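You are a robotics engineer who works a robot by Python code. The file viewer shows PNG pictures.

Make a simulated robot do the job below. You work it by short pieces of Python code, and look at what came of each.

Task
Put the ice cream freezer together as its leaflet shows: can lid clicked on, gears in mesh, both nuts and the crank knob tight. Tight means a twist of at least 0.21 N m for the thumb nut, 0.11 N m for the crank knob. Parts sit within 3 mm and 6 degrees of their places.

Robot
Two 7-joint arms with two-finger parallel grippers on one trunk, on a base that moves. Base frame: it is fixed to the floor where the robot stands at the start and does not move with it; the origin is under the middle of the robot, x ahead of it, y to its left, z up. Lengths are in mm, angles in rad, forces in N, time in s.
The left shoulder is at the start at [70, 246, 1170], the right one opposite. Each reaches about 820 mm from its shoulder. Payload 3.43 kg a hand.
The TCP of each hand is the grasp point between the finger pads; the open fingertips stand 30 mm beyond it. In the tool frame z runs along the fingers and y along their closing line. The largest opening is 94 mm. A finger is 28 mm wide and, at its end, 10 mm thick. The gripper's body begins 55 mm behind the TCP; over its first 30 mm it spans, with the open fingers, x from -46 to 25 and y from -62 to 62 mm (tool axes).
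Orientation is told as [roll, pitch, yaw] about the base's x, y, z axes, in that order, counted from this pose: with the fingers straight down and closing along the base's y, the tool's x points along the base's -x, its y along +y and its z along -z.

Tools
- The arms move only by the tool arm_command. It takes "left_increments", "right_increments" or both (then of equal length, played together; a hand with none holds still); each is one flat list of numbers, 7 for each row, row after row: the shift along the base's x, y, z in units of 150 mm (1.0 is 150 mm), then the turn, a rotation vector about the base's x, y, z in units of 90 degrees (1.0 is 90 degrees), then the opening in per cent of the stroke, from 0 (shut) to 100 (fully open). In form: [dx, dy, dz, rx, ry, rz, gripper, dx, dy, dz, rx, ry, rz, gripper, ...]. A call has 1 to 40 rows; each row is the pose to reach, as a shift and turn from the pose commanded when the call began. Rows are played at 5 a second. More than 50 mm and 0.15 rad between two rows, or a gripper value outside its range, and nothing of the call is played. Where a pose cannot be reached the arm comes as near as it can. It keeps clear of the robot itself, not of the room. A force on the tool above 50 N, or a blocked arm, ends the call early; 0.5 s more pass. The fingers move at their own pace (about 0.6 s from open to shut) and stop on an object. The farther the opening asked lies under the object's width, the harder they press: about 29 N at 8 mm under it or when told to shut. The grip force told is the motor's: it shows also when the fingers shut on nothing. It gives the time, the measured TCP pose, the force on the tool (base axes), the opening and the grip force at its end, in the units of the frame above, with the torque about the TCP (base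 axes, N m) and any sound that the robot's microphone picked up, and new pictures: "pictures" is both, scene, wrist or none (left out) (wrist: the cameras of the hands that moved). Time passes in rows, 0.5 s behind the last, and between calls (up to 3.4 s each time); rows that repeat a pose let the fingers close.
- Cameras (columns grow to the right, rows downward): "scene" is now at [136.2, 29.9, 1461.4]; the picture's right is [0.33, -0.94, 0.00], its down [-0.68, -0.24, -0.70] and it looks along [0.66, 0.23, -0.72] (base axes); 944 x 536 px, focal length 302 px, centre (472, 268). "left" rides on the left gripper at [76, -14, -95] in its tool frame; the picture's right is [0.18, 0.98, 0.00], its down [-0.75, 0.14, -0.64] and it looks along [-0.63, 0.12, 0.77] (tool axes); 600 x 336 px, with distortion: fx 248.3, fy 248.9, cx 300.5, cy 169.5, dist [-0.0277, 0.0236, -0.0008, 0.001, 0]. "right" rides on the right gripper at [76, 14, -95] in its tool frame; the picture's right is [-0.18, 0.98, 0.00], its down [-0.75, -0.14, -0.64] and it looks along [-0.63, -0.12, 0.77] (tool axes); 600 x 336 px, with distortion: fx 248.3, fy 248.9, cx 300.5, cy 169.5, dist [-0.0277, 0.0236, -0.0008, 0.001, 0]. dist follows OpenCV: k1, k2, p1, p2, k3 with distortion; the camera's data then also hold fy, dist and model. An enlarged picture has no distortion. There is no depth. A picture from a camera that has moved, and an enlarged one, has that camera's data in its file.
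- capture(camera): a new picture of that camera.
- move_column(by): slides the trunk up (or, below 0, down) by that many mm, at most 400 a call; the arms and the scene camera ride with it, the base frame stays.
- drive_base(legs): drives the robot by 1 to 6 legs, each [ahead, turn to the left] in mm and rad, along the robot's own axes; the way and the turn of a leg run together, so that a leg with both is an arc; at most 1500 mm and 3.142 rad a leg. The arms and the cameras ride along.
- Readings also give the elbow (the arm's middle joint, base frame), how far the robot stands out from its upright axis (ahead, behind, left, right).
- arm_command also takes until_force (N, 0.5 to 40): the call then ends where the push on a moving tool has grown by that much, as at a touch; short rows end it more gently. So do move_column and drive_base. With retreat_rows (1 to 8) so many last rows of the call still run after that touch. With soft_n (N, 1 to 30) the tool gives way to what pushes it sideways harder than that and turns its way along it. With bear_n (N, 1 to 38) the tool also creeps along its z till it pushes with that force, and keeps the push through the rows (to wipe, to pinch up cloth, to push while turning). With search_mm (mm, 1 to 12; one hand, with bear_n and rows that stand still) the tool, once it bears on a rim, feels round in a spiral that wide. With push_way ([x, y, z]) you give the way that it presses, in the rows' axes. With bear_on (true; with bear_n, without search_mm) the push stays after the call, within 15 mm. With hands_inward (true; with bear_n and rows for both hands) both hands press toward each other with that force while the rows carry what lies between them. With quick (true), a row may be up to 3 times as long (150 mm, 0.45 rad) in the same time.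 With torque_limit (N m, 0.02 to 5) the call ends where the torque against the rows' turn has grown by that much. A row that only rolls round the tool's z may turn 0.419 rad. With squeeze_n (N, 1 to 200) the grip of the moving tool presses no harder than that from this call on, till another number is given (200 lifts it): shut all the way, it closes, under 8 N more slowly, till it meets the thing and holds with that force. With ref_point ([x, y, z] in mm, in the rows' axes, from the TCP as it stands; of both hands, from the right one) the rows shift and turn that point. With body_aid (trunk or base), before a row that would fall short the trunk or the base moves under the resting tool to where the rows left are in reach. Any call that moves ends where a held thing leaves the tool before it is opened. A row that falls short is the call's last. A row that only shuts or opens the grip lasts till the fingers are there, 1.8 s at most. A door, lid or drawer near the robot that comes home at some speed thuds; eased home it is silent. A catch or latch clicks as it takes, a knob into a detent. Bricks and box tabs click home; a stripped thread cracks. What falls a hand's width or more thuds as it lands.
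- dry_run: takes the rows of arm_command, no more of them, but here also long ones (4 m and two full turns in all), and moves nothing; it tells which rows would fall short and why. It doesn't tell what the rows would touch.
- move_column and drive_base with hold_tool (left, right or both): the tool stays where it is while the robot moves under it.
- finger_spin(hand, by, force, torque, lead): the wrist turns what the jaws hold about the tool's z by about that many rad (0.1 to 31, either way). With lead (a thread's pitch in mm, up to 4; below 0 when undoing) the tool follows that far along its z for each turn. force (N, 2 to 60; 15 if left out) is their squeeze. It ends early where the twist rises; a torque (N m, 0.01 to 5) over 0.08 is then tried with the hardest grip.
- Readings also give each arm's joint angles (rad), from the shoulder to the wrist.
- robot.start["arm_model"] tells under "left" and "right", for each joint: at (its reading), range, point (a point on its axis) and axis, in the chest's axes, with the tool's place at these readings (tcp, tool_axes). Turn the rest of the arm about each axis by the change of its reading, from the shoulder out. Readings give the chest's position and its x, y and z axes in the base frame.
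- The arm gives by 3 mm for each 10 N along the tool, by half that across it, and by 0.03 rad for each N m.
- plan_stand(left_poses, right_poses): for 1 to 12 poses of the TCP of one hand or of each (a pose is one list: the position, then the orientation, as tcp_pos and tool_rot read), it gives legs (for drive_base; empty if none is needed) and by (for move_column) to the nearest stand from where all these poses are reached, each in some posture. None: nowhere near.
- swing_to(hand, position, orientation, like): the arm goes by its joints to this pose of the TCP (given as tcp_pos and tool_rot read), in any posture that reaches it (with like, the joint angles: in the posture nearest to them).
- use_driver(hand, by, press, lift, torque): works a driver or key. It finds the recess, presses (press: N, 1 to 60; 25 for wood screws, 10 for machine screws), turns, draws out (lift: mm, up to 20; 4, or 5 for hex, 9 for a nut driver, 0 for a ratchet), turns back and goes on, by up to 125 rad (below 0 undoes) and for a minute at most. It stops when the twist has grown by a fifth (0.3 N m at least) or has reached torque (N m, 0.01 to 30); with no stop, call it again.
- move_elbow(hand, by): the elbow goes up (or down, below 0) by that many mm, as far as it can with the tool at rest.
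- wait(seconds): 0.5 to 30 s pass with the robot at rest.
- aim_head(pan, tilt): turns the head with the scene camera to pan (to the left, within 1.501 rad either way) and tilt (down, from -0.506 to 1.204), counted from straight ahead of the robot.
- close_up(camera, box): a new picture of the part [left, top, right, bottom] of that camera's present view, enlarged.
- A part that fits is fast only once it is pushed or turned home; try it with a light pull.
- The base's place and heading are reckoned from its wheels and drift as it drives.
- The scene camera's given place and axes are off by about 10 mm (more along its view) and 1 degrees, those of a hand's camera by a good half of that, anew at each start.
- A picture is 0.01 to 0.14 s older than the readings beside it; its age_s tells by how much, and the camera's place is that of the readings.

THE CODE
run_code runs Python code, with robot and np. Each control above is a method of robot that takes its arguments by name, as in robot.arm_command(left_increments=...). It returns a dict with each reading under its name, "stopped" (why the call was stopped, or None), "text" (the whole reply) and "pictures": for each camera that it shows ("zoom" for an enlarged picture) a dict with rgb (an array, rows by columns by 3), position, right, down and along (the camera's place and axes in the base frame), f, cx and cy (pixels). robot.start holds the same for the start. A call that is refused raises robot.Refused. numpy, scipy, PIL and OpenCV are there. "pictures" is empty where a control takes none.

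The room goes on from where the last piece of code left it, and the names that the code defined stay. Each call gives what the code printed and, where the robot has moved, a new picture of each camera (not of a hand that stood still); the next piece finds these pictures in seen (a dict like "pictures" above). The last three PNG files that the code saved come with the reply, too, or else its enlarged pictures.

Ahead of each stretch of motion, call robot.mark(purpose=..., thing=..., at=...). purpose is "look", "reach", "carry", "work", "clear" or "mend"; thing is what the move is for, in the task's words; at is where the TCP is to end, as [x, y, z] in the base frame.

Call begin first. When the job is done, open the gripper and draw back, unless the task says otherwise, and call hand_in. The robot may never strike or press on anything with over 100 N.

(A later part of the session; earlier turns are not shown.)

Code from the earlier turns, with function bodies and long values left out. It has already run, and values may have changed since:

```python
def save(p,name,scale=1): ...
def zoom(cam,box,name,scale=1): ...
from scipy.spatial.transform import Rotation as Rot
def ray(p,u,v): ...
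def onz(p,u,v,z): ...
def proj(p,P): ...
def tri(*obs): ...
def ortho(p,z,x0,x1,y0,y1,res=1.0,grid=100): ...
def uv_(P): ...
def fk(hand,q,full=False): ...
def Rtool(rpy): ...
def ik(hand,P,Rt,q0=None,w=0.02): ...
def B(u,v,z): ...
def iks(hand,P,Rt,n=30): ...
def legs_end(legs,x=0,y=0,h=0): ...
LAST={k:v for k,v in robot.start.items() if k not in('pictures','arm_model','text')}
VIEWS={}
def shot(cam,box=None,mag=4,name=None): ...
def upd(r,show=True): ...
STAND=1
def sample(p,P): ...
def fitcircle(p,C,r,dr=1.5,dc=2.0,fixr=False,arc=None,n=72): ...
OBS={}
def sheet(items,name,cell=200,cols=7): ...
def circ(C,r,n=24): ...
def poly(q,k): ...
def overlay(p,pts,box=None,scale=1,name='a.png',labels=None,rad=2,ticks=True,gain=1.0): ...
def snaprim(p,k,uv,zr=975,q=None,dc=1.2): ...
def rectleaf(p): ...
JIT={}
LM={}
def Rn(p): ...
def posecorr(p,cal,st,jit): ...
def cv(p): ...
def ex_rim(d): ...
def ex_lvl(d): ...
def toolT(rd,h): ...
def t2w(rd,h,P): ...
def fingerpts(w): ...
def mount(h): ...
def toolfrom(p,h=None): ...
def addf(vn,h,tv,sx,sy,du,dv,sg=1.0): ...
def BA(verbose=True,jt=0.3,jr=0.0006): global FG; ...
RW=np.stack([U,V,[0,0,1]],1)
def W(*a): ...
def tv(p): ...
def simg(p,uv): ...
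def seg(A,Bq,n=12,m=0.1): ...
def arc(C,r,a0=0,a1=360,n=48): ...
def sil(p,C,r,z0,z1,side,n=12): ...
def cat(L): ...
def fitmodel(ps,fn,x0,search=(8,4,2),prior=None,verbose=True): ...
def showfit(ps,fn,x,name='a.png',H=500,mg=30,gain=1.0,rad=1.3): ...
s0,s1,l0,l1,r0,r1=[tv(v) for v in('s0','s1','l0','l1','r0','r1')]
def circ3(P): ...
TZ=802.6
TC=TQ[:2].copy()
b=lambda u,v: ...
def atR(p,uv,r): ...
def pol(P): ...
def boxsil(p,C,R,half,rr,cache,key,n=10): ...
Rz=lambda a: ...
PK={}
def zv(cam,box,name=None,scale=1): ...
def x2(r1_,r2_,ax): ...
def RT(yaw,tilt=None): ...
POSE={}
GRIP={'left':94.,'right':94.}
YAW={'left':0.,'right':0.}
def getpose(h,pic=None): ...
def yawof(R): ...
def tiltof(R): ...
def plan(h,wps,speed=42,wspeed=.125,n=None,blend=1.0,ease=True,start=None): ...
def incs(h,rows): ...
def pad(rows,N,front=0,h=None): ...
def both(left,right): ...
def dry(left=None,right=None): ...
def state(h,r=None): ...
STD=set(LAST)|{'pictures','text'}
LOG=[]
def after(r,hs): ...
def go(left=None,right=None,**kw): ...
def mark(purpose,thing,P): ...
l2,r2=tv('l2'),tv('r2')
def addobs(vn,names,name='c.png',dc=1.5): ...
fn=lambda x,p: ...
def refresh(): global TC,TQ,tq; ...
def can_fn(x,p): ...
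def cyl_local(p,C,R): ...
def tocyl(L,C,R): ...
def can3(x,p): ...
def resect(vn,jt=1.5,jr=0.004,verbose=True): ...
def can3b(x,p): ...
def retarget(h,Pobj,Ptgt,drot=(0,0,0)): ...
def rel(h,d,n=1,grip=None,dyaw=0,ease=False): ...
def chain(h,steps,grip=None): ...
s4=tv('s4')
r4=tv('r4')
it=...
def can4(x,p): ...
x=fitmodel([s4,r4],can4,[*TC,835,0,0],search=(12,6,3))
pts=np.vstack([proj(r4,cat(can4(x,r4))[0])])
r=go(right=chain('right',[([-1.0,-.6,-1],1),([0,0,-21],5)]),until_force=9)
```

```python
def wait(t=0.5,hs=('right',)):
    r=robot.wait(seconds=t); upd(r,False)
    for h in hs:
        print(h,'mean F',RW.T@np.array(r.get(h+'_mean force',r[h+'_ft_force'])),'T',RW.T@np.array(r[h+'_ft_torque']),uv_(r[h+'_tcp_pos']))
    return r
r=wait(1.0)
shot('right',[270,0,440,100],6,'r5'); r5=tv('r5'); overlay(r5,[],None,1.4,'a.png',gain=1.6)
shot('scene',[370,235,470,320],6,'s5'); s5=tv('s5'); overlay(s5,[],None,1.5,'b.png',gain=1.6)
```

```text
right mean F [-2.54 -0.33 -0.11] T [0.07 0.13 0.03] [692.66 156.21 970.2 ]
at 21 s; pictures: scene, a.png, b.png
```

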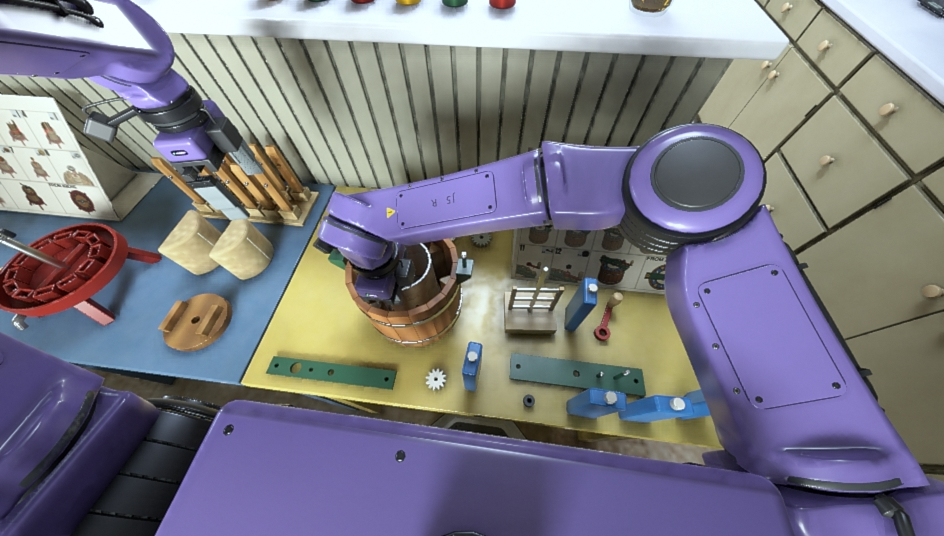

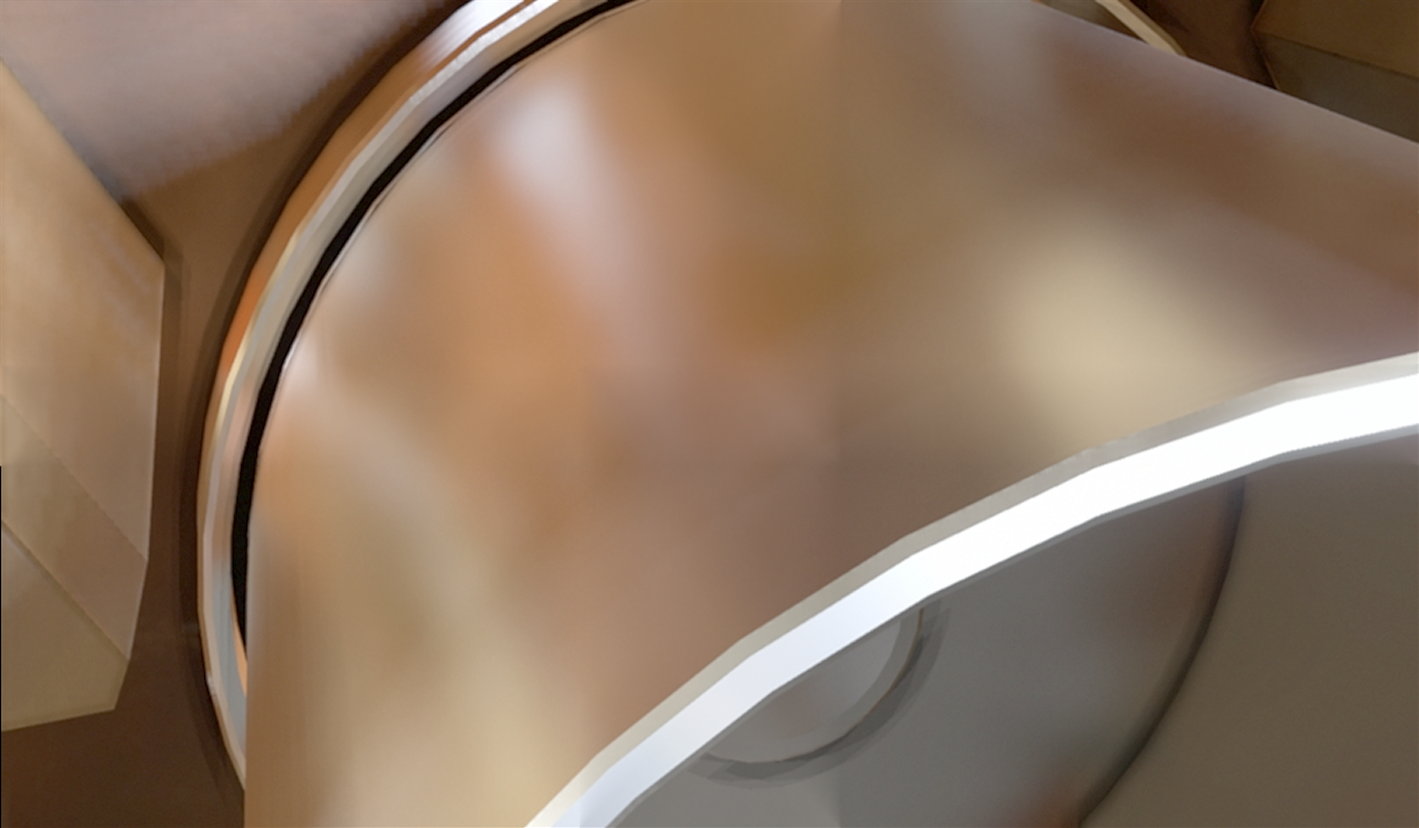

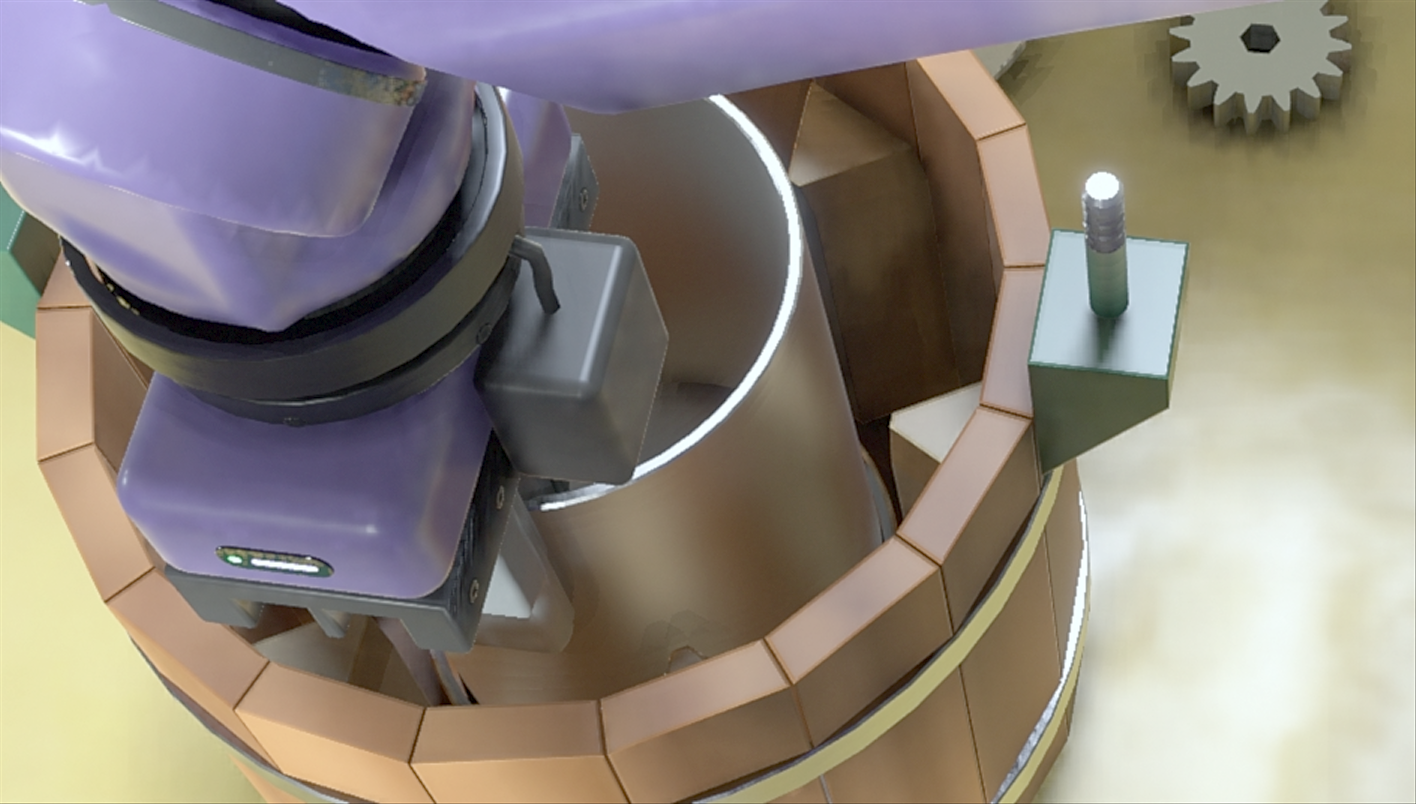

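```python
r=go(right=chain('right',[([0,0,2.5],1),([0,0,0],1),([0,0,-6],3),([0,0,-16],3)]),until_force=9)
print(uv_(r['right_tcp_pos']))
```

```text
right: P[692.65 158.39 967.35] yaw -90.19 tilt[ 0.15 -1.48] w 6.6 gf 29.4 F[ 0.42  0.8  -3.2 ] T[-0.    0.22 -0.02] q[ 1.92 -0.25  1.29  1.5   1.5   1.48 -0.34] elb[ 680. -164. 1256.]
t 23.2 chest z 1168.6 stopped: stopped in row 7 (right hand): the force on the tool changed by as much as was asked; the commanded pose now lies on the row's line, as far along as the tool got right joints allow a turn about the tool's z of: [3.316, -2.618] stopped in row 7 (right hand): the force on the tool changed by as much as was asked; the commanded pose now lies on the row's line, as far along as the tool got
[693.83 157.57 967.3 ]
at 23 s; pictures: scene
```

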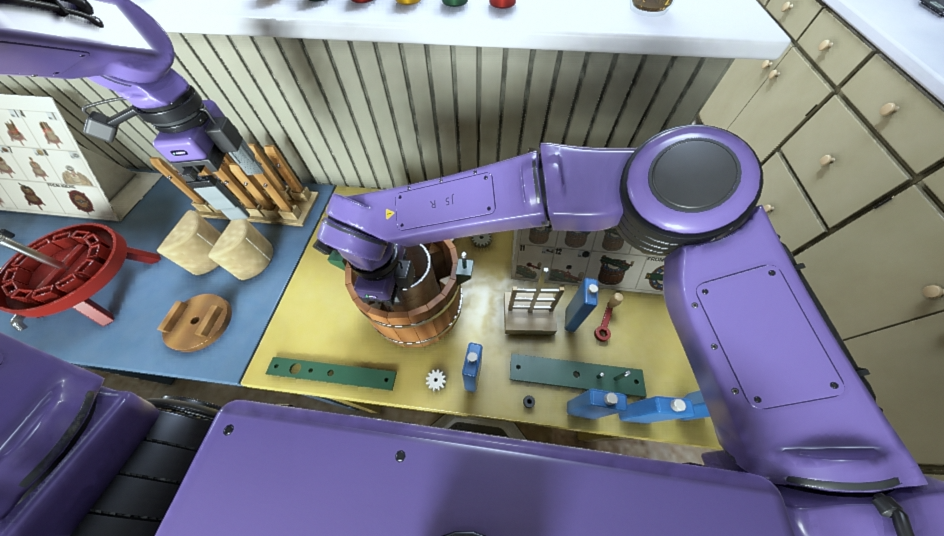

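```python
shot('right',[270,0,440,100],6,'r5b'); r5b=tv('r5b'); overlay(r5b,[],None,1.4,'a.png',gain=1.6)
print(r['text'])
```

```text
time_s: 23.2
left_tcp_pos: [588.1, 671.1, 1109.5]
left_tool_rot: [-0.003, 0.001, -0.935]
left_ft_force: [-0.5, 0.5, -1.0]
left_ft_torque: [0.01, 0.01, 0.01]
left_gripper_width: 93.8
left_gripper_force: 0.0
left_joint angles: [2.96, 0.293, -0.333, 1.806, 0.112, -1.265, -1.234]
left_elbow: [345.5, 476.7, 1435.9]
right_tcp_pos: [589.5, 398.4, 967.3]
right_tool_rot: [0.028, 0.002, -1.204]
right_ft_force: [0.1, 0.9, -3.2]
right_ft_torque: [-0.08, 0.2, -0.02]
right_gripper_width: 6.6
right_gripper_force: 29.4
right_joint angles: [1.918, -0.253, 1.286, 1.499, 1.496, 1.477, -0.34]
right_elbow: [693.5, 93.8, 1255.5]
right joints allow a turn about the tool's z of: [3.316, -2.618]
trunk travel left (down, up): [-750.0, 90.0]
robot x, y, heading: [335.2, 108.7, 0.376]
stands out: [506.0, 272.0, 528.0, 312.0]
chest position: [335.5, 109.3, 1168.6]
chest axes: [[0.93, 0.3676, -0.0011], [-0.3676, 0.93, -0.0005], [0.0009, 0.0009, 1.0]]
head pan, tilt: [0.12, 1.028]
stopped in row 7 (right hand): the force on the tool changed by as much as was asked; the commanded pose now lies on the row's line, as far along as the tool got
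at 23 s; pictures: a.png
```

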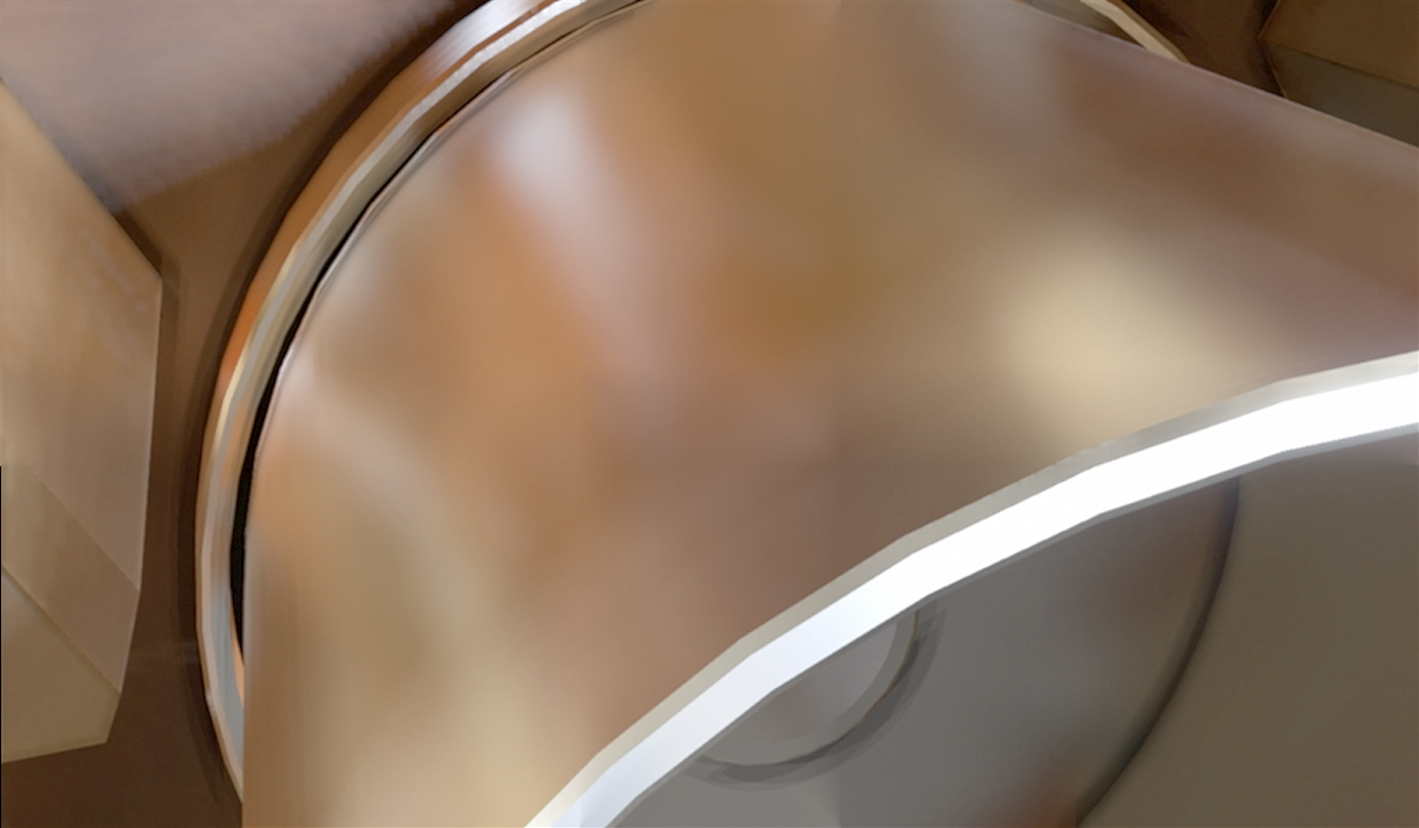

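```python
r=go(right=chain('right',[([-.2,-1.0,1.0],1),([0,0,0],1),([0,0,-5],2),([0,0,-14],3)]),until_force=14)
print(uv_(r['right_tcp_pos']))
shot('right',[270,0,440,100],6,'r5b'); r5b=tv('r5b'); overlay(r5b,[],None,1.0,'a.png',gain=1.6)
```

```text
right: P[693.15 155.97 956.59] yaw -89.79 tilt[ 0.16 -1.36] w 6.6 gf 28.9 F[-0.22 -0.56 -2.1 ] T[0.04 0.11 0.  ] q[ 1.9  -0.25  1.27  1.5   1.49  1.46 -0.34] elb[ 683. -165. 1249.]
t 25.4 chest z 1168.5 stopped: stopped in row 7 (right hand): the force on the tool changed by as much as was asked; the commanded pose now lies on the row's line, as far along as the tool got right joints allow a turn about the tool's z of: [3.316, -2.618] stopped in row 7 (right hand): the force on the tool changed by as much as was asked; the commanded pose now lies on the row's line, as far along as the tool got
[693.5  157.27 956.9 ]
at 25 s; pictures: scene, right, a.png
```

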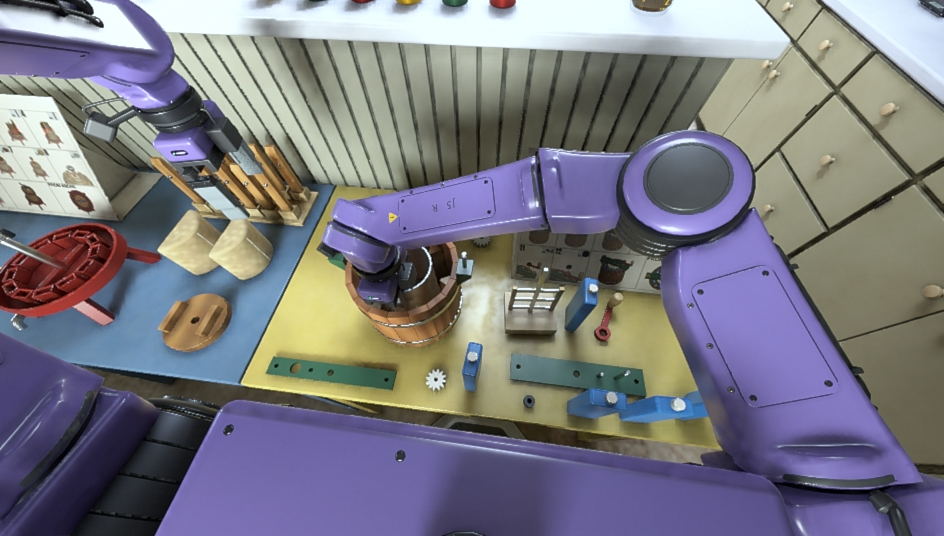

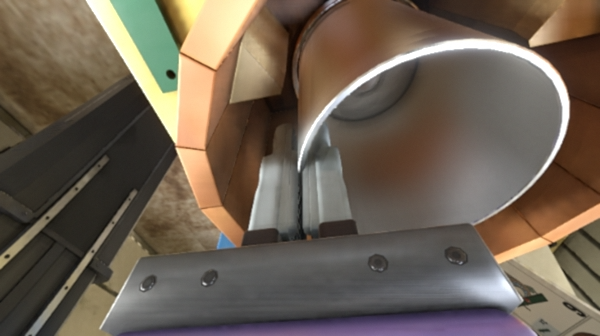

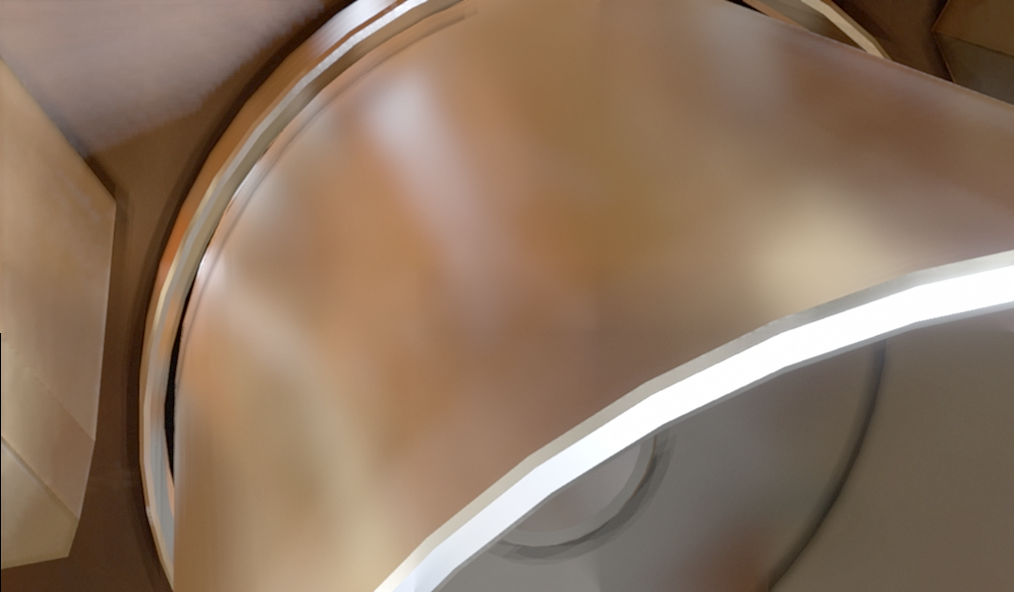

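```python
def getpose(h,pic=None):
    pic=pic or robot.capture(camera=h)['pictures'][h]
    t,R=toolfrom(pic,h); t2,R2=toolT(LAST,h)
    t=(t+t2)/2; R=Rot.from_rotvec(Rot.from_matrix(R2@R.T).as_rotvec()/2).as_matrix()@R
    POSE[h]=(RW.T@t,RW.T@R); y=yawof(POSE[h][1]); YAW[h]+=(y-YAW[h]+180)%360-180
    return POSE[h]
def after(r,hs):
    upd(r,False); LOG.append(r['text'])
    for h in hs: getpose(h,r['pictures'].get(h)); state(h,r)
    ex=[l for l in r['text'].split('\n') if l.split(':')[0] not in STD and 'joints allow' not in l and l!=r['stopped']]
    print('t',r['time_s'],'chest z',r['chest position'][2],'stopped:',(r['stopped'] or '')[:110],*ex)
    return r
for h in POSE: getpose(h)
GZ=TZ+144.2+2+30
def packgrasp(n,near):
    c=uv_(LM[n]); y=PK[n][2]-90; y+=180*round((near-y)/180); return np.array([c[0],c[1],GZ]),y
P=POSE['right'][0]
mark('clear','can',P+[0,0,95])
rows=chain('right',[([0,0,0],2,0,22)])
g5,y5=packgrasp('p5',-95); g6,y6=packgrasp('p6',-62)
rr=np.vstack([rows,plan('right',[(P+[0,0,105],-90,22),([715,-60,1066],-93,30),(g5+[0,0,70],y5,30),(g5+[0,0,35],y5,30)],start=rows[-1],blend=.7)])
ll=pad(plan('left',[(g6+[0,0,80],y6,30),(g6+[0,0,35],y6,30)],blend=.7),0,front=len(rr)-8,h='left')
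d=dry(ll,rr)
if 'every row' in d['text']:
    r=go(right=rr[:2]); 
    rr=plan('right',[(P+[0,0,105],-90,22),([715,-60,1066],-93,30),(g5+[0,0,70],y5,30),(g5+[0,0,35],y5,30)],blend=.7)
    ll=pad(plan('left',[(g6+[0,0,80],y6,30),(g6+[0,0,35],y6,30)],blend=.7),0,front=len(rr)-8,h='left')
    mark('reach','ice pack',g5+[0,0,35]); r=go(ll,rr)
```

```text
{'left': 16, 'right': 16} every row is in reach
right: P[693.19 156.45 956.53] yaw -89.86 tilt[ 0.18 -1.41] w 21.3 gf 0.0 F[0.96 0.27 0.4 ] T[-0.03  0.   -0.03] q[ 1.9  -0.25  1.27  1.5   1.49  1.46 -0.34] elb[ 683. -165. 1249.]
t 26.2 chest z 1169.3 stopped:  left_mean force: [0.33, -0.22, 0.2] right_mean force: [0.22, 0.14, -0.72]
left: P[ 906.21  265.43 1014.52] yaw -62.01 tilt[ 0.14 -0.24] w 29.9 gf 0.1 F[-0.05 -0.41  0.3 ] T[-0.03 -0.02 -0.01] q[ 2.48  0.06 -0.05  1.55  0.27 -1.09 -0.86] elb[ 623.  244. 1382.]
right: P[ 749.58 -195.94 1014.86] yaw -95.30 tilt[-0.15 -0.06] w 29.6 gf 0.0 F[ 0.11  0.28 -0.2 ] T[0.03 0.03 0.  ] q[ 2.17  0.94  1.05  2.21  1.35  1.64 -0.82] elb[ 587. -486. 1265.]
t 29.6 chest z 1169.3 stopped:
at 30 s; pictures: scene, right, left
```

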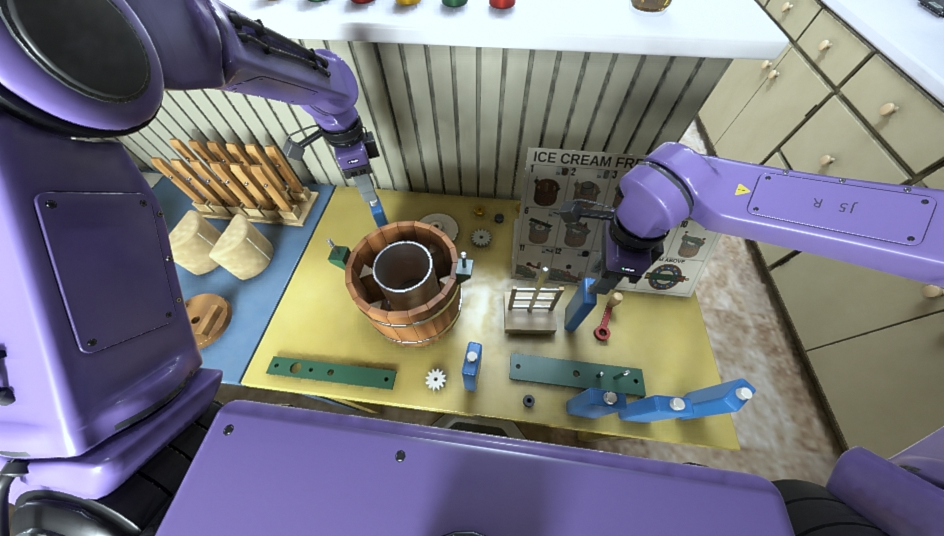

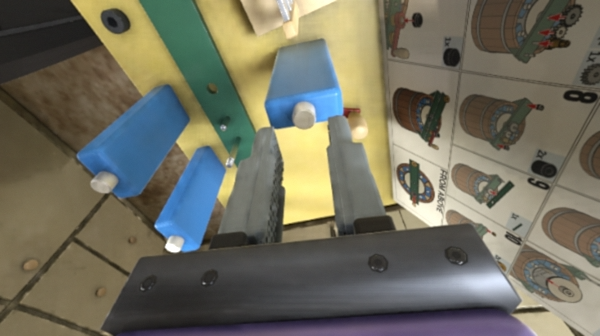

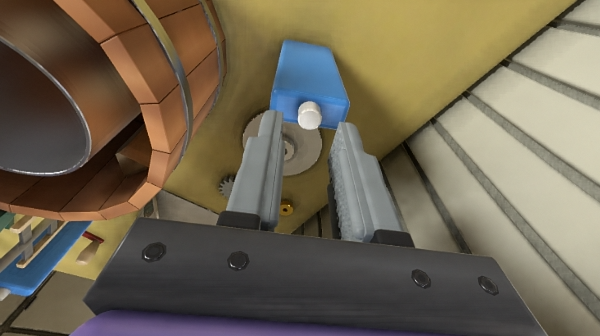

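```python
shot('scene',[320,205,480,300],6,'s6'); shot('left',[0,0,450,260],4,'l6'); shot('right',[70,0,450,270],4,'r6')
it=addobs('s6',['rim%d'%k for k in(1,2,3,4,5,6,7,10,11,12,13,14,15,16)])+addobs('l6',['p6','nut1','rim2','rim3','rim4','rim5','rim6'],dc=2)+addobs('r6',['p5','p2','p3','sp1','lpC'],dc=2)
sheet(it,'c.png',cell=120,cols=13); save(VIEWS['l6'],'b.png',.85)
```

```text
at 30 s; pictures: c.png, b.png
```

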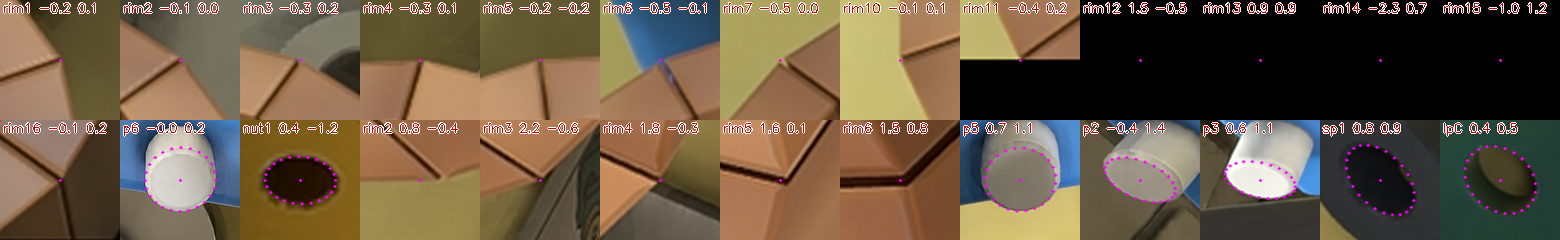

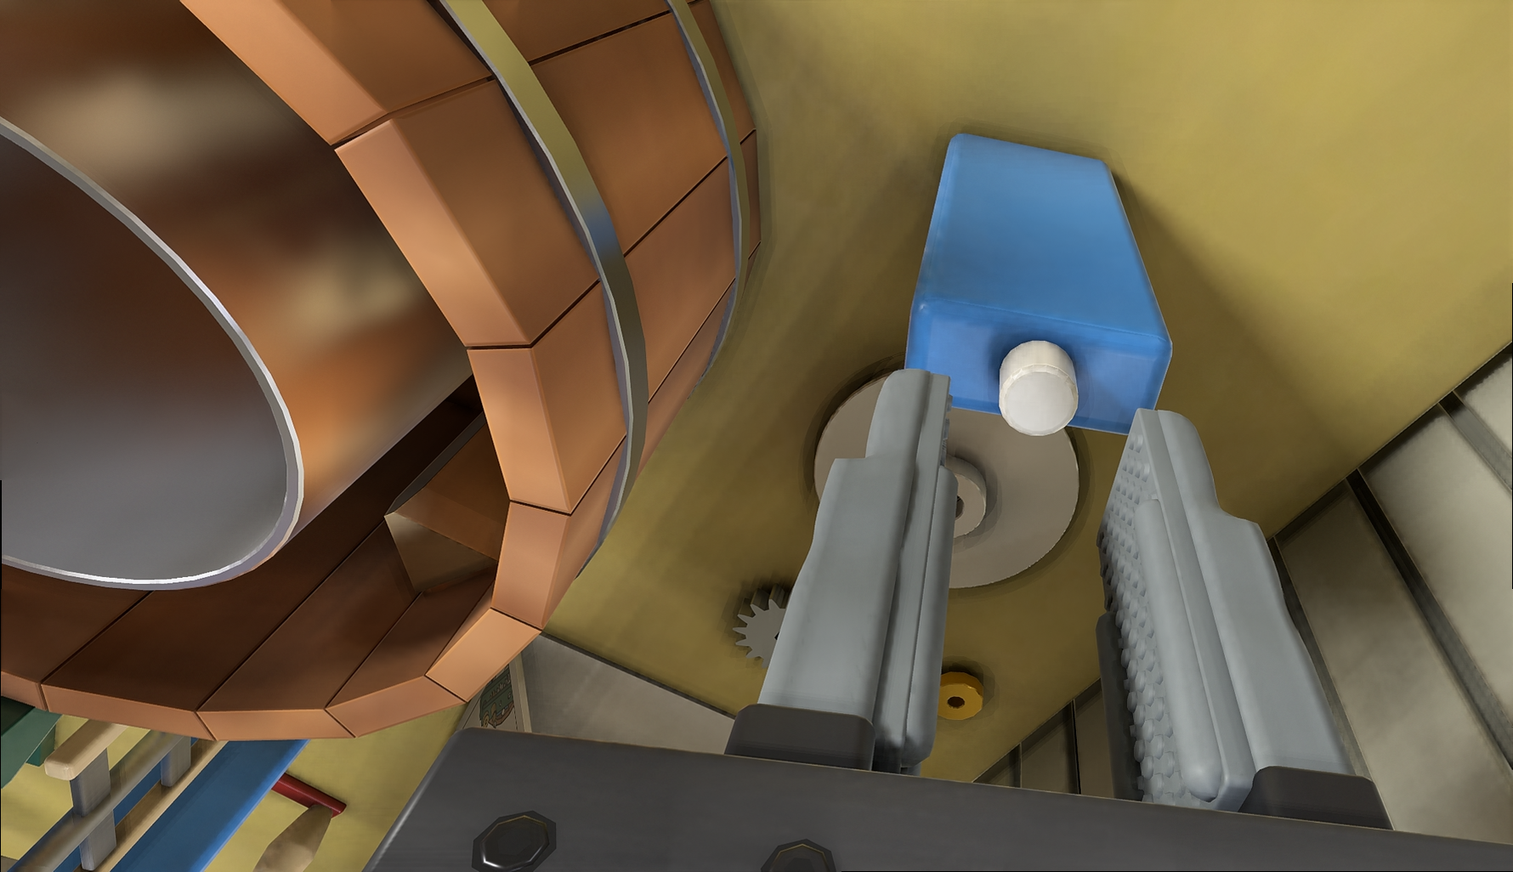

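```python
for k in (11,12,13,14,15): OBS.pop(('rim%d'%k,'s6'),None)
OBS.pop(('rim2','l6'))
for k in list(OBS):
    if k[1]=='r4' and k[0].startswith('rim'): OBS[k]=(*OBS[k][:2],3.0)
BA(jt=.5,jr=.0012); refresh()
for v in VIEWS:
    p=VIEWS[v]
    if p['cam']!='scene' and v in JIT:
        t,R=toolfrom(p); t2,R2=toolT(p['rd'],p['cam']); j=JIT[v]; jt_=j[:3]+np.cross(j[3:],t-p['position'])
        print(v,'jit at tcp',RW.T@jt_,'tcp-cam',RW.T@(t2-t))
def cantop(x,p):
    C=x[:3]; R=Rot.from_rotvec(np.radians([x[3],x[4],0])).as_matrix(); q=cyl_local(p,C,R); d=np.degrees(np.arctan2(-q['position'][1],-q['position'][0]))
    return tocyl([arc([0,0,0],54.75,d-110,d+110),sil(q,[0,0],54.75,-40,-3,-1 if p['cam']=='scene' else 1,6)],C,R)
x=fitmodel([s6,l6],cantop,[*TC,965,0,0],search=(14,6,3)); showfit([s6,l6],cantop,x,'a.png',450); CT=x
```

```text
scene [ 5.5   1.1  -8.07] [-0.   -0.68  0.01] sd [0.67 0.66 0.45] [0.07 0.06 0.03]
left [-2.56 -1.98  2.44] [ 0.46 -0.46  0.08] sd [0.2  0.29 0.44] [0.08 0.06 0.05]
right [-1.75 -4.94 -2.67] [-0.06 -0.16 -0.14] sd [0.21 0.3  0.45] [0.08 0.07 0.05]
FG [13.68  0.61 29.99] stands {0: (array([2.63, 6.41]), 0.47)}
finger res [ 0.7  0.4  0.2 -0.6 -0.5 -0.7 -0.4  1.2 -1.1  0.8  0.8 -2.3  0.8  0.6  0.1 -0.5 -0.8  0.1  0.5 -0.8 -0.2  0.7 -0.1  0.7  0.1  0.1  0.1 -1. ]
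l0 18 rms 0.81 jit [-0.14 -0.09 -0.08] [-0.01  0.01 -0.03] [('rim6', 3.0)]
l1 9 rms 0.68 jit [ 0.42 -0.02 -0.07] [-0.01  0.01  0.01] []
l2 10 rms 0.38 jit [-0.07  0.4  -0.07] [0.05 0.03 0.03] []
l6 6 rms 0.66 jit [-0.58  0.19  0.7 ] [-0.03 -0.03 -0.01] []
r0 9 rms 0.24 jit [0.21 0.26 0.07] [ 0.04 -0.03  0.  ] []
r1 13 rms 0.22 jit [ 0.13 -0.13 -0.08] [-0.04 -0.    0.01] []
r2 1 rms 0.47 jit [-0.14 -0.19  0.23] [-0.02  0.01 -0.  ] []
r3 5 rms 0.43 jit [-0.24 -0.59  0.29] [-0.05  0.02  0.  ] []
r4 5 rms 0.46 jit [ 0.    0.37 -0.27] [0.02 0.01 0.01] []
r6 5 rms 0.42 jit [-0.13  0.21 -0.47] [ 0.02 -0.01 -0.01] []
s0 36 rms 0.46 jit [-0.07 -0.16  0.01] [-0.03  0.02 -0.01] []
s1 44 rms 0.44 jit [ 0.18 -0.07 -0.16] [-0.   -0.01 -0.02] []
s3 9 rms 0.24 jit [ 0.12 -0.1  -0.03] [-0.02 -0.01 -0.03] []
s4 6 rms 0.23 jit [ 0.16 -0.04  0.02] [-0.   -0.02 -0.02] []
s6 9 rms 0.37 jit [ 0.16 -0.04 -0.07] [-0.02 -0.02 -0.03] []
tub [747.32 155.7 ] 970.97 ang -0.0 tp z 807.13
l0 jit at tcp [-0.19 -0.09 -0.1 ] tcp-cam [ 0.06  0.13 -0.54]
r0 jit at tcp [0.36 0.22 0.09] tcp-cam [ 0.62 -0.98  0.53]
l1 jit at tcp [ 0.37 -0.17 -0.09] tcp-cam [-0.48  0.62 -0.09]
r1 jit at tcp [ 0.05 -0.23 -0.09] tcp-cam [-0.24  0.11 -0.09]
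l2 jit at tcp [ 0.1   0.5  -0.14] tcp-cam [-0.17  1.56  0.14]
r2 jit at tcp [-0.23 -0.14  0.25] tcp-cam [-0.78  0.33  1.03]
r3 jit at tcp [-0.5  -0.53  0.35] tcp-cam [-0.89  0.09 -0.66]
r4 jit at tcp [ 0.13  0.38 -0.3 ] tcp-cam [-0.31  1.43 -0.18]
l6 jit at tcp [-0.45  0.3   0.76] tcp-cam [-0.67  1.73  2.76]
r6 jit at tcp [-0.03  0.28 -0.49] tcp-cam [-0.95  1.55 -0.72]
[748.49 155.59 967.04   0.71  -0.32] med res 0.49 n 72
at 30 s; pictures: a.png
```

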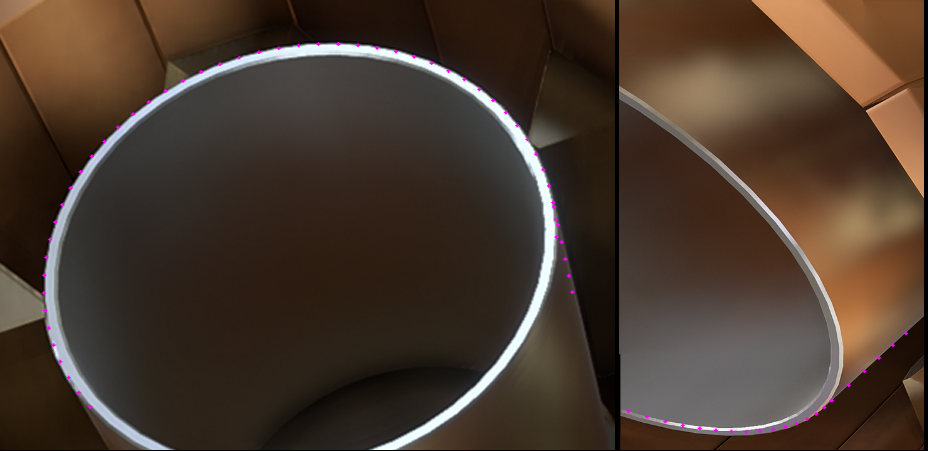

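```python
def getpose(h,pic=None):
    pic=pic or robot.capture(camera=h)['pictures'][h]
    t,R=toolfrom(pic,h); t2,R2=toolT(LAST,h)
    t=.75*t+.25*t2; R=Rot.from_rotvec(Rot.from_matrix(R2@R.T).as_rotvec()*.25).as_matrix()@R
    POSE[h]=(RW.T@t,RW.T@R); y=yawof(POSE[h][1]); YAW[h]+=(y-YAW[h]+180)%360-180
    return POSE[h]
def truepose(vn):
    p=VIEWS[vn]; h=p['cam']; t,R=toolfrom(p); j=JIT.get(vn,np.zeros(6)); D=Rot.from_rotvec(j[3:]).as_matrix()
    t=p['position']+j[:3]+D@(t-p['position']); POSE[h]=(RW.T@t,RW.T@D@R); y=yawof(POSE[h][1]); YAW[h]+=(y-YAW[h]+180)%360-180
    return POSE[h]
TZ=802.2; FLOOR=821.0
print([uv_(LM['p%d'%i]) for i in range(1,7)])
GZ=958.0-9.8+30
print(truepose('l6')[0],truepose('r6')[0])
for n,ps in(('p5',[s0,s1,r6]),('p6',[s1,l1,l2,l6])):
    cache={}; fn=lambda x,p: boxsil(p,[x[0],x[1],TZ+72],Rz(np.radians(x[2])),[27.6,12.1,72],3,cache,p['name'])
    PK[n][:3]=fitmodel(ps,fn,[*uv_(LM[n])[:2],PK[n][2]],search=(8,4))
g5,y5=packgrasp('p5',-95); g6,y6=packgrasp('p6',-62); print(g5,y5,g6,y6)
mark('reach','ice pack',g6)
r=go(plan('left',[(g6+[0,0,18],y6),(g6,y6)],speed=18,n=4),plan('right',[(g5+[0,0,18],y5),(g5,y5)],speed=18,n=4))
```

```text
[array([600.39,   5.12, 958.7 ]), array([ 566.12, -210.34,  958.91]), array([ 570.16, -308.62,  958.73]), array([ 598.2 , -411.41,  958.55]), array([ 750.15, -196.6 ,  958.65]), array([909.33, 265.21, 958.64])]
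[ 906.1   264.87 1013.9 ] [ 750.03 -196.44 1014.72]
[ 750.53 -196.38   -5.05] med res 0.44 n 173
[909.22 264.99  27.95] med res 0.62 n 231
[ 750.15 -196.6   978.2 ] -95.04785181976744 [909.33 265.21 978.2 ] -62.05406148440742
left: P[911.54 265.41 979.01] yaw -62.07 tilt[ 0.17 -0.14] w 29.9 gf 0.2 F[-0.05 -0.41  0.5 ] T[-0.03 -0.04 -0.03] q[ 2.4   0.06 -0.04  1.54  0.25 -1.01 -0.88] elb[ 634.  247. 1364.]
right: P[ 749.44 -195.44  977.6 ] yaw -95.28 tilt[-0.27 -0.  ] w 29.6 gf 0.0 F[0.65 0.28 0.4 ] T[-0.02  0.02 -0.03] q[ 2.1   0.93  1.01  2.22  1.29  1.55 -0.75] elb[ 601. -482. 1256.]
t 31.0 chest z 1169.3 stopped:
at 31 s; pictures: scene, right, left
```

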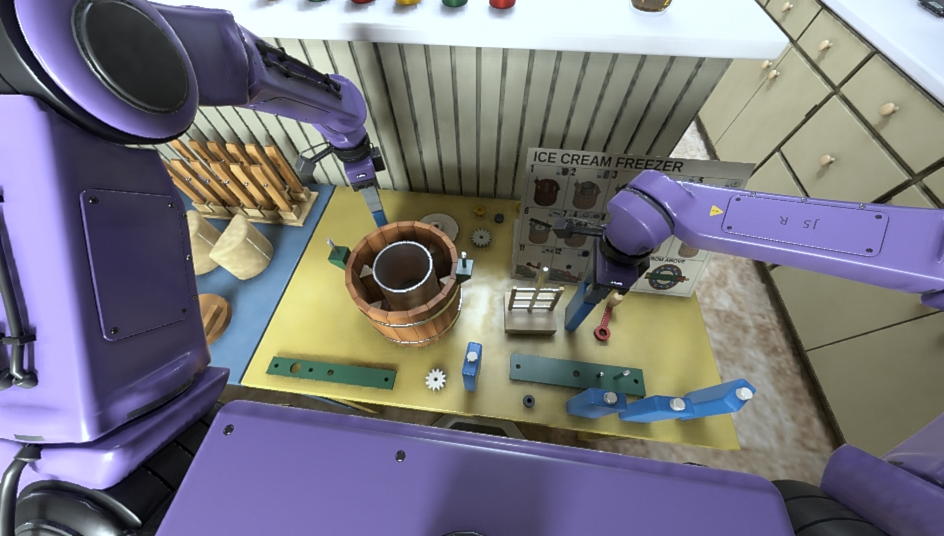

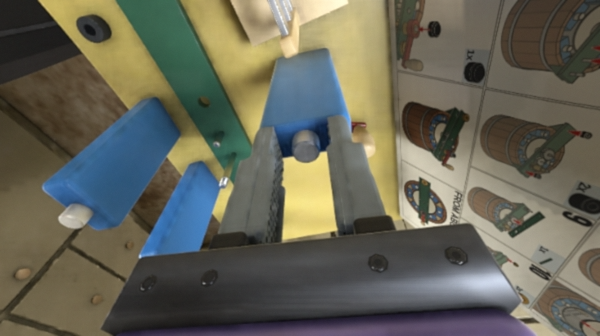

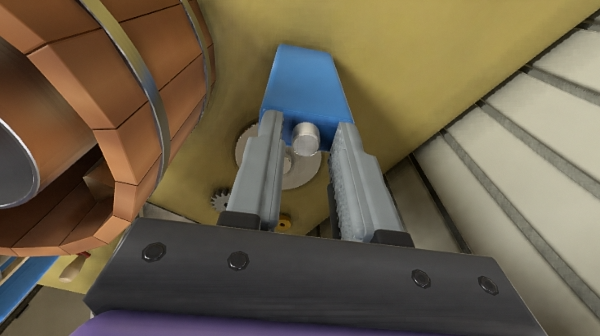

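```python
r=go(chain('left',[([-1.6,-.2,-.6],1),([0,0,0],1,0,0)]),chain('right',[([.4,-.6,0],1),([0,0,0],1,0,0)]))
def slot(phi,z,r_=74.8): return np.array([TC[0]+r_*np.cos(np.radians(phi)),TC[1]+r_*np.sin(np.radians(phi)),z])
HZ=GZ-TZ
P=POSE['left'][0]; hv=slot(0,971+12+HZ)
rows=plan('left',[(P+[0,0,110],y6),(P+[-14,-16,200],-45),(hv+[0,0,30],-5),(hv,0)],speed=38,blend=.7)
d=dry(left=rows)
if 'every row' in d['text'] and 12<r['left_gripper_width']<17:
    mark('carry','ice pack',hv); r=go(left=rows)
```

```text
left: P[910.63 265.28 978.43] yaw -62.02 tilt[0.19 0.1 ] w 15.0 gf 28.6 F[0.01 0.85 1.  ] T[ 0.11 -0.14  0.02] q[ 2.4   0.06 -0.04  1.53  0.25 -1.01 -0.88] elb[ 638.  246. 1362.]
right: P[ 749.3  -196.4   978.39] yaw -95.29 tilt[-0.15  0.01] w 15.3 gf 28.9 F[-0.51  0.63  0.2 ] T[0.08 0.05 0.01] q[ 2.1   0.94  1.01  2.22  1.29  1.55 -0.76] elb[ 598. -480. 1254.]
t 31.7 chest z 1169.3 stopped: 
{'left': 14} every row is in reach
left: P[ 820.72  153.96 1158.5 ] yaw -0.16 tilt[-0.16 -0.17] w 15.0 gf 29.1 F[ 0.37 -0.15 -1.9 ] T[-0.   -0.01  0.01] q[ 2.95 -0.03  0.18  1.76  0.39 -1.4   0.58] elb[ 504.  213. 1447.]
t 35.1 chest z 1169.5 stopped:
at 35 s; pictures: scene, right, left
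```

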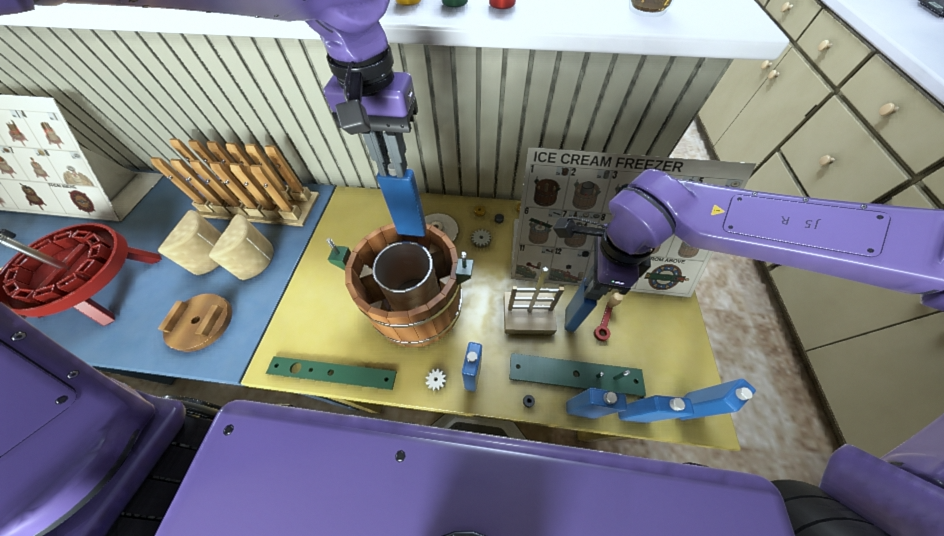

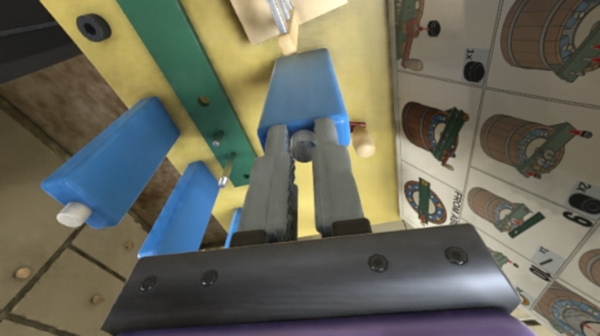

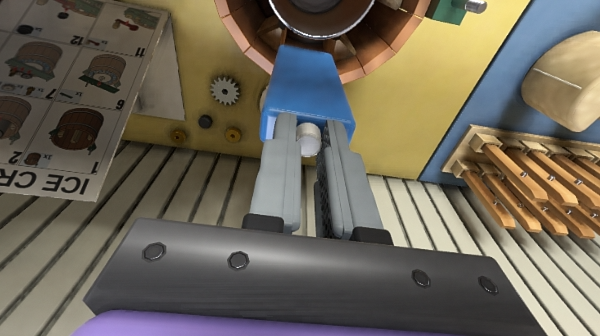

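```python
def boxfor(cam,pts,mg=8):
    """native-pixel box round table-frame points for a camera as it is now"""
    p=dict(robot.capture(camera=cam)['pictures'][cam]); p.update(cam=cam,stand=STAND); uv=proj(tv(p),pts); uv=np.atleast_2d(uv)
    return [*(uv.min(0)-mg),*(uv.max(0)+mg)]
NV=[10]
def look(cam,pts,mag=None,mg=8):
    NV[0]+=1; name=cam[0]+str(NV[0]); shot(cam,boxfor(cam,pts,mg),mag or (6 if cam=='scene' else 4),name); globals()[name]=tv(name); return globals()[name]
def Rxyz(yaw,tu=0,tv_=0): return Rot.from_rotvec(np.radians([tu,tv_,0])).as_matrix()@Rz(np.radians(yaw))
def packpose(h,cams,name='a.png',dyaw=0):
    P,R=POSE[h]; foot=P+R[:,2]*HZ
    pts=np.array([foot+[a,b,c] for a in(-30,30) for b in(-30,30) for c in(-5,150)])
    ps=[look(c,pts,mag=6 if c=='scene' else 3) for c in cams]; cache={}
    def fn(x,p):
        Rr=Rxyz(x[3],x[4],x[5]); return boxsil(p,x[:3]+Rr[:,2]*72,Rr,[27.6,12.1,72],3,cache,p['name'])
    t=tiltof(R); x0=np.r_[foot,YAW[h]+90+dyaw,t[:2]]; print('nominal',x0)
    x=fitmodel(ps,fn,x0,search=(20,10,5,3),prior=[10,10,1,5,5,5]); showfit(ps,fn,x,name,450)
    print('cap from fit',x[:3]+Rxyz(*x[3:])[:,2]*151,'expected',P+R[:,2]*25)
    return x
x=packpose('left',['scene','left']); print(slot(0,0))
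```

```text
nominal [821.23 153.48 982.51  89.84  -0.16  -0.17]
[819.95 152.3  981.65  89.87  -0.54   0.27] med res 0.27 n 121
cap from fit [ 820.67  153.71 1132.64] expected [ 820.79  153.89 1133.5 ]
[822.12 155.7    0.  ]
at 35 s; pictures: a.png
```

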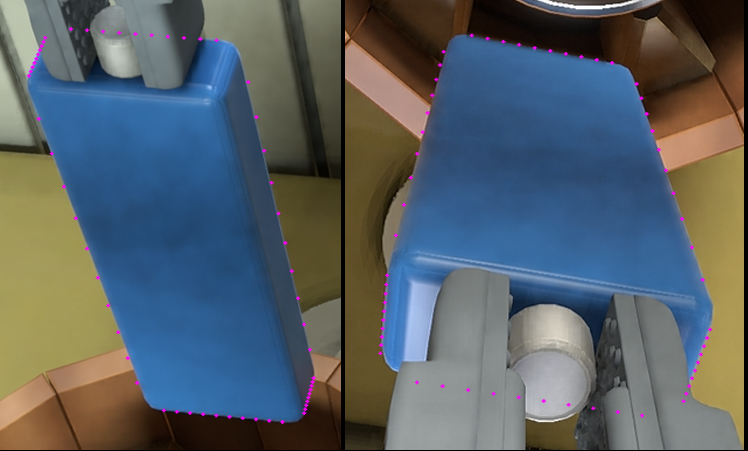

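```python
def insertpack(h,x,phi):
    dy=(phi+90-x[3]+90)%180-90; dr=(-x[4],-x[5],dy)
    w1=retarget(h,x[:3],slot(phi,965),dr); w2=retarget(h,x[:3],slot(phi,FLOOR+17),dr)
    mark('carry','ice pack',w2[0]-[0,0,17])
    r=go(**{h:plan(h,[w1,w2],speed=24,blend=.5)})
    if r['stopped']: return r
    e=w2[0]-POSE[h][0]; print('err',e)
    return go(**{h:chain(h,[([e[0]*.6,e[1]*.6,-4],1),([0,0,-17],4)])},until_force=5)
r=insertpack('left',x,0); print('expect',FLOOR+POSE['left'][0][2]*0+(1158.5-x[2]))
```

```text
left: P[ 823.98  157.25 1014.23] yaw -0.21 tilt[ 0.35 -0.67] w 15.0 gf 29.1 F[ 0.67 -0.48 -2.1 ] T[-0.03 -0.01  0.02] q[ 2.72 -0.08  0.16  1.92  0.23 -0.91  0.41] elb[ 567.  200. 1423.]
t 37.2 chest z 1169.5 stopped: 
err [-1.94 -1.56  0.63]
left: P[822.61 156.57 997.88] yaw -0.09 tilt[ 0.34 -0.66] w 15.0 gf 29.0 F[-0.03  1.3  -2.6 ] T[-0.04  0.01  0.01] q[ 2.68 -0.09  0.16  1.93  0.22 -0.86  0.4 ] elb[ 572.  197. 1417.]
t 39.0 chest z 1169.4 stopped: stopped in row 5 (left hand): the force on the tool changed by as much as was asked; the commanded pose now li
expect 997.8481301216037
at 39 s; pictures: scene, left
```

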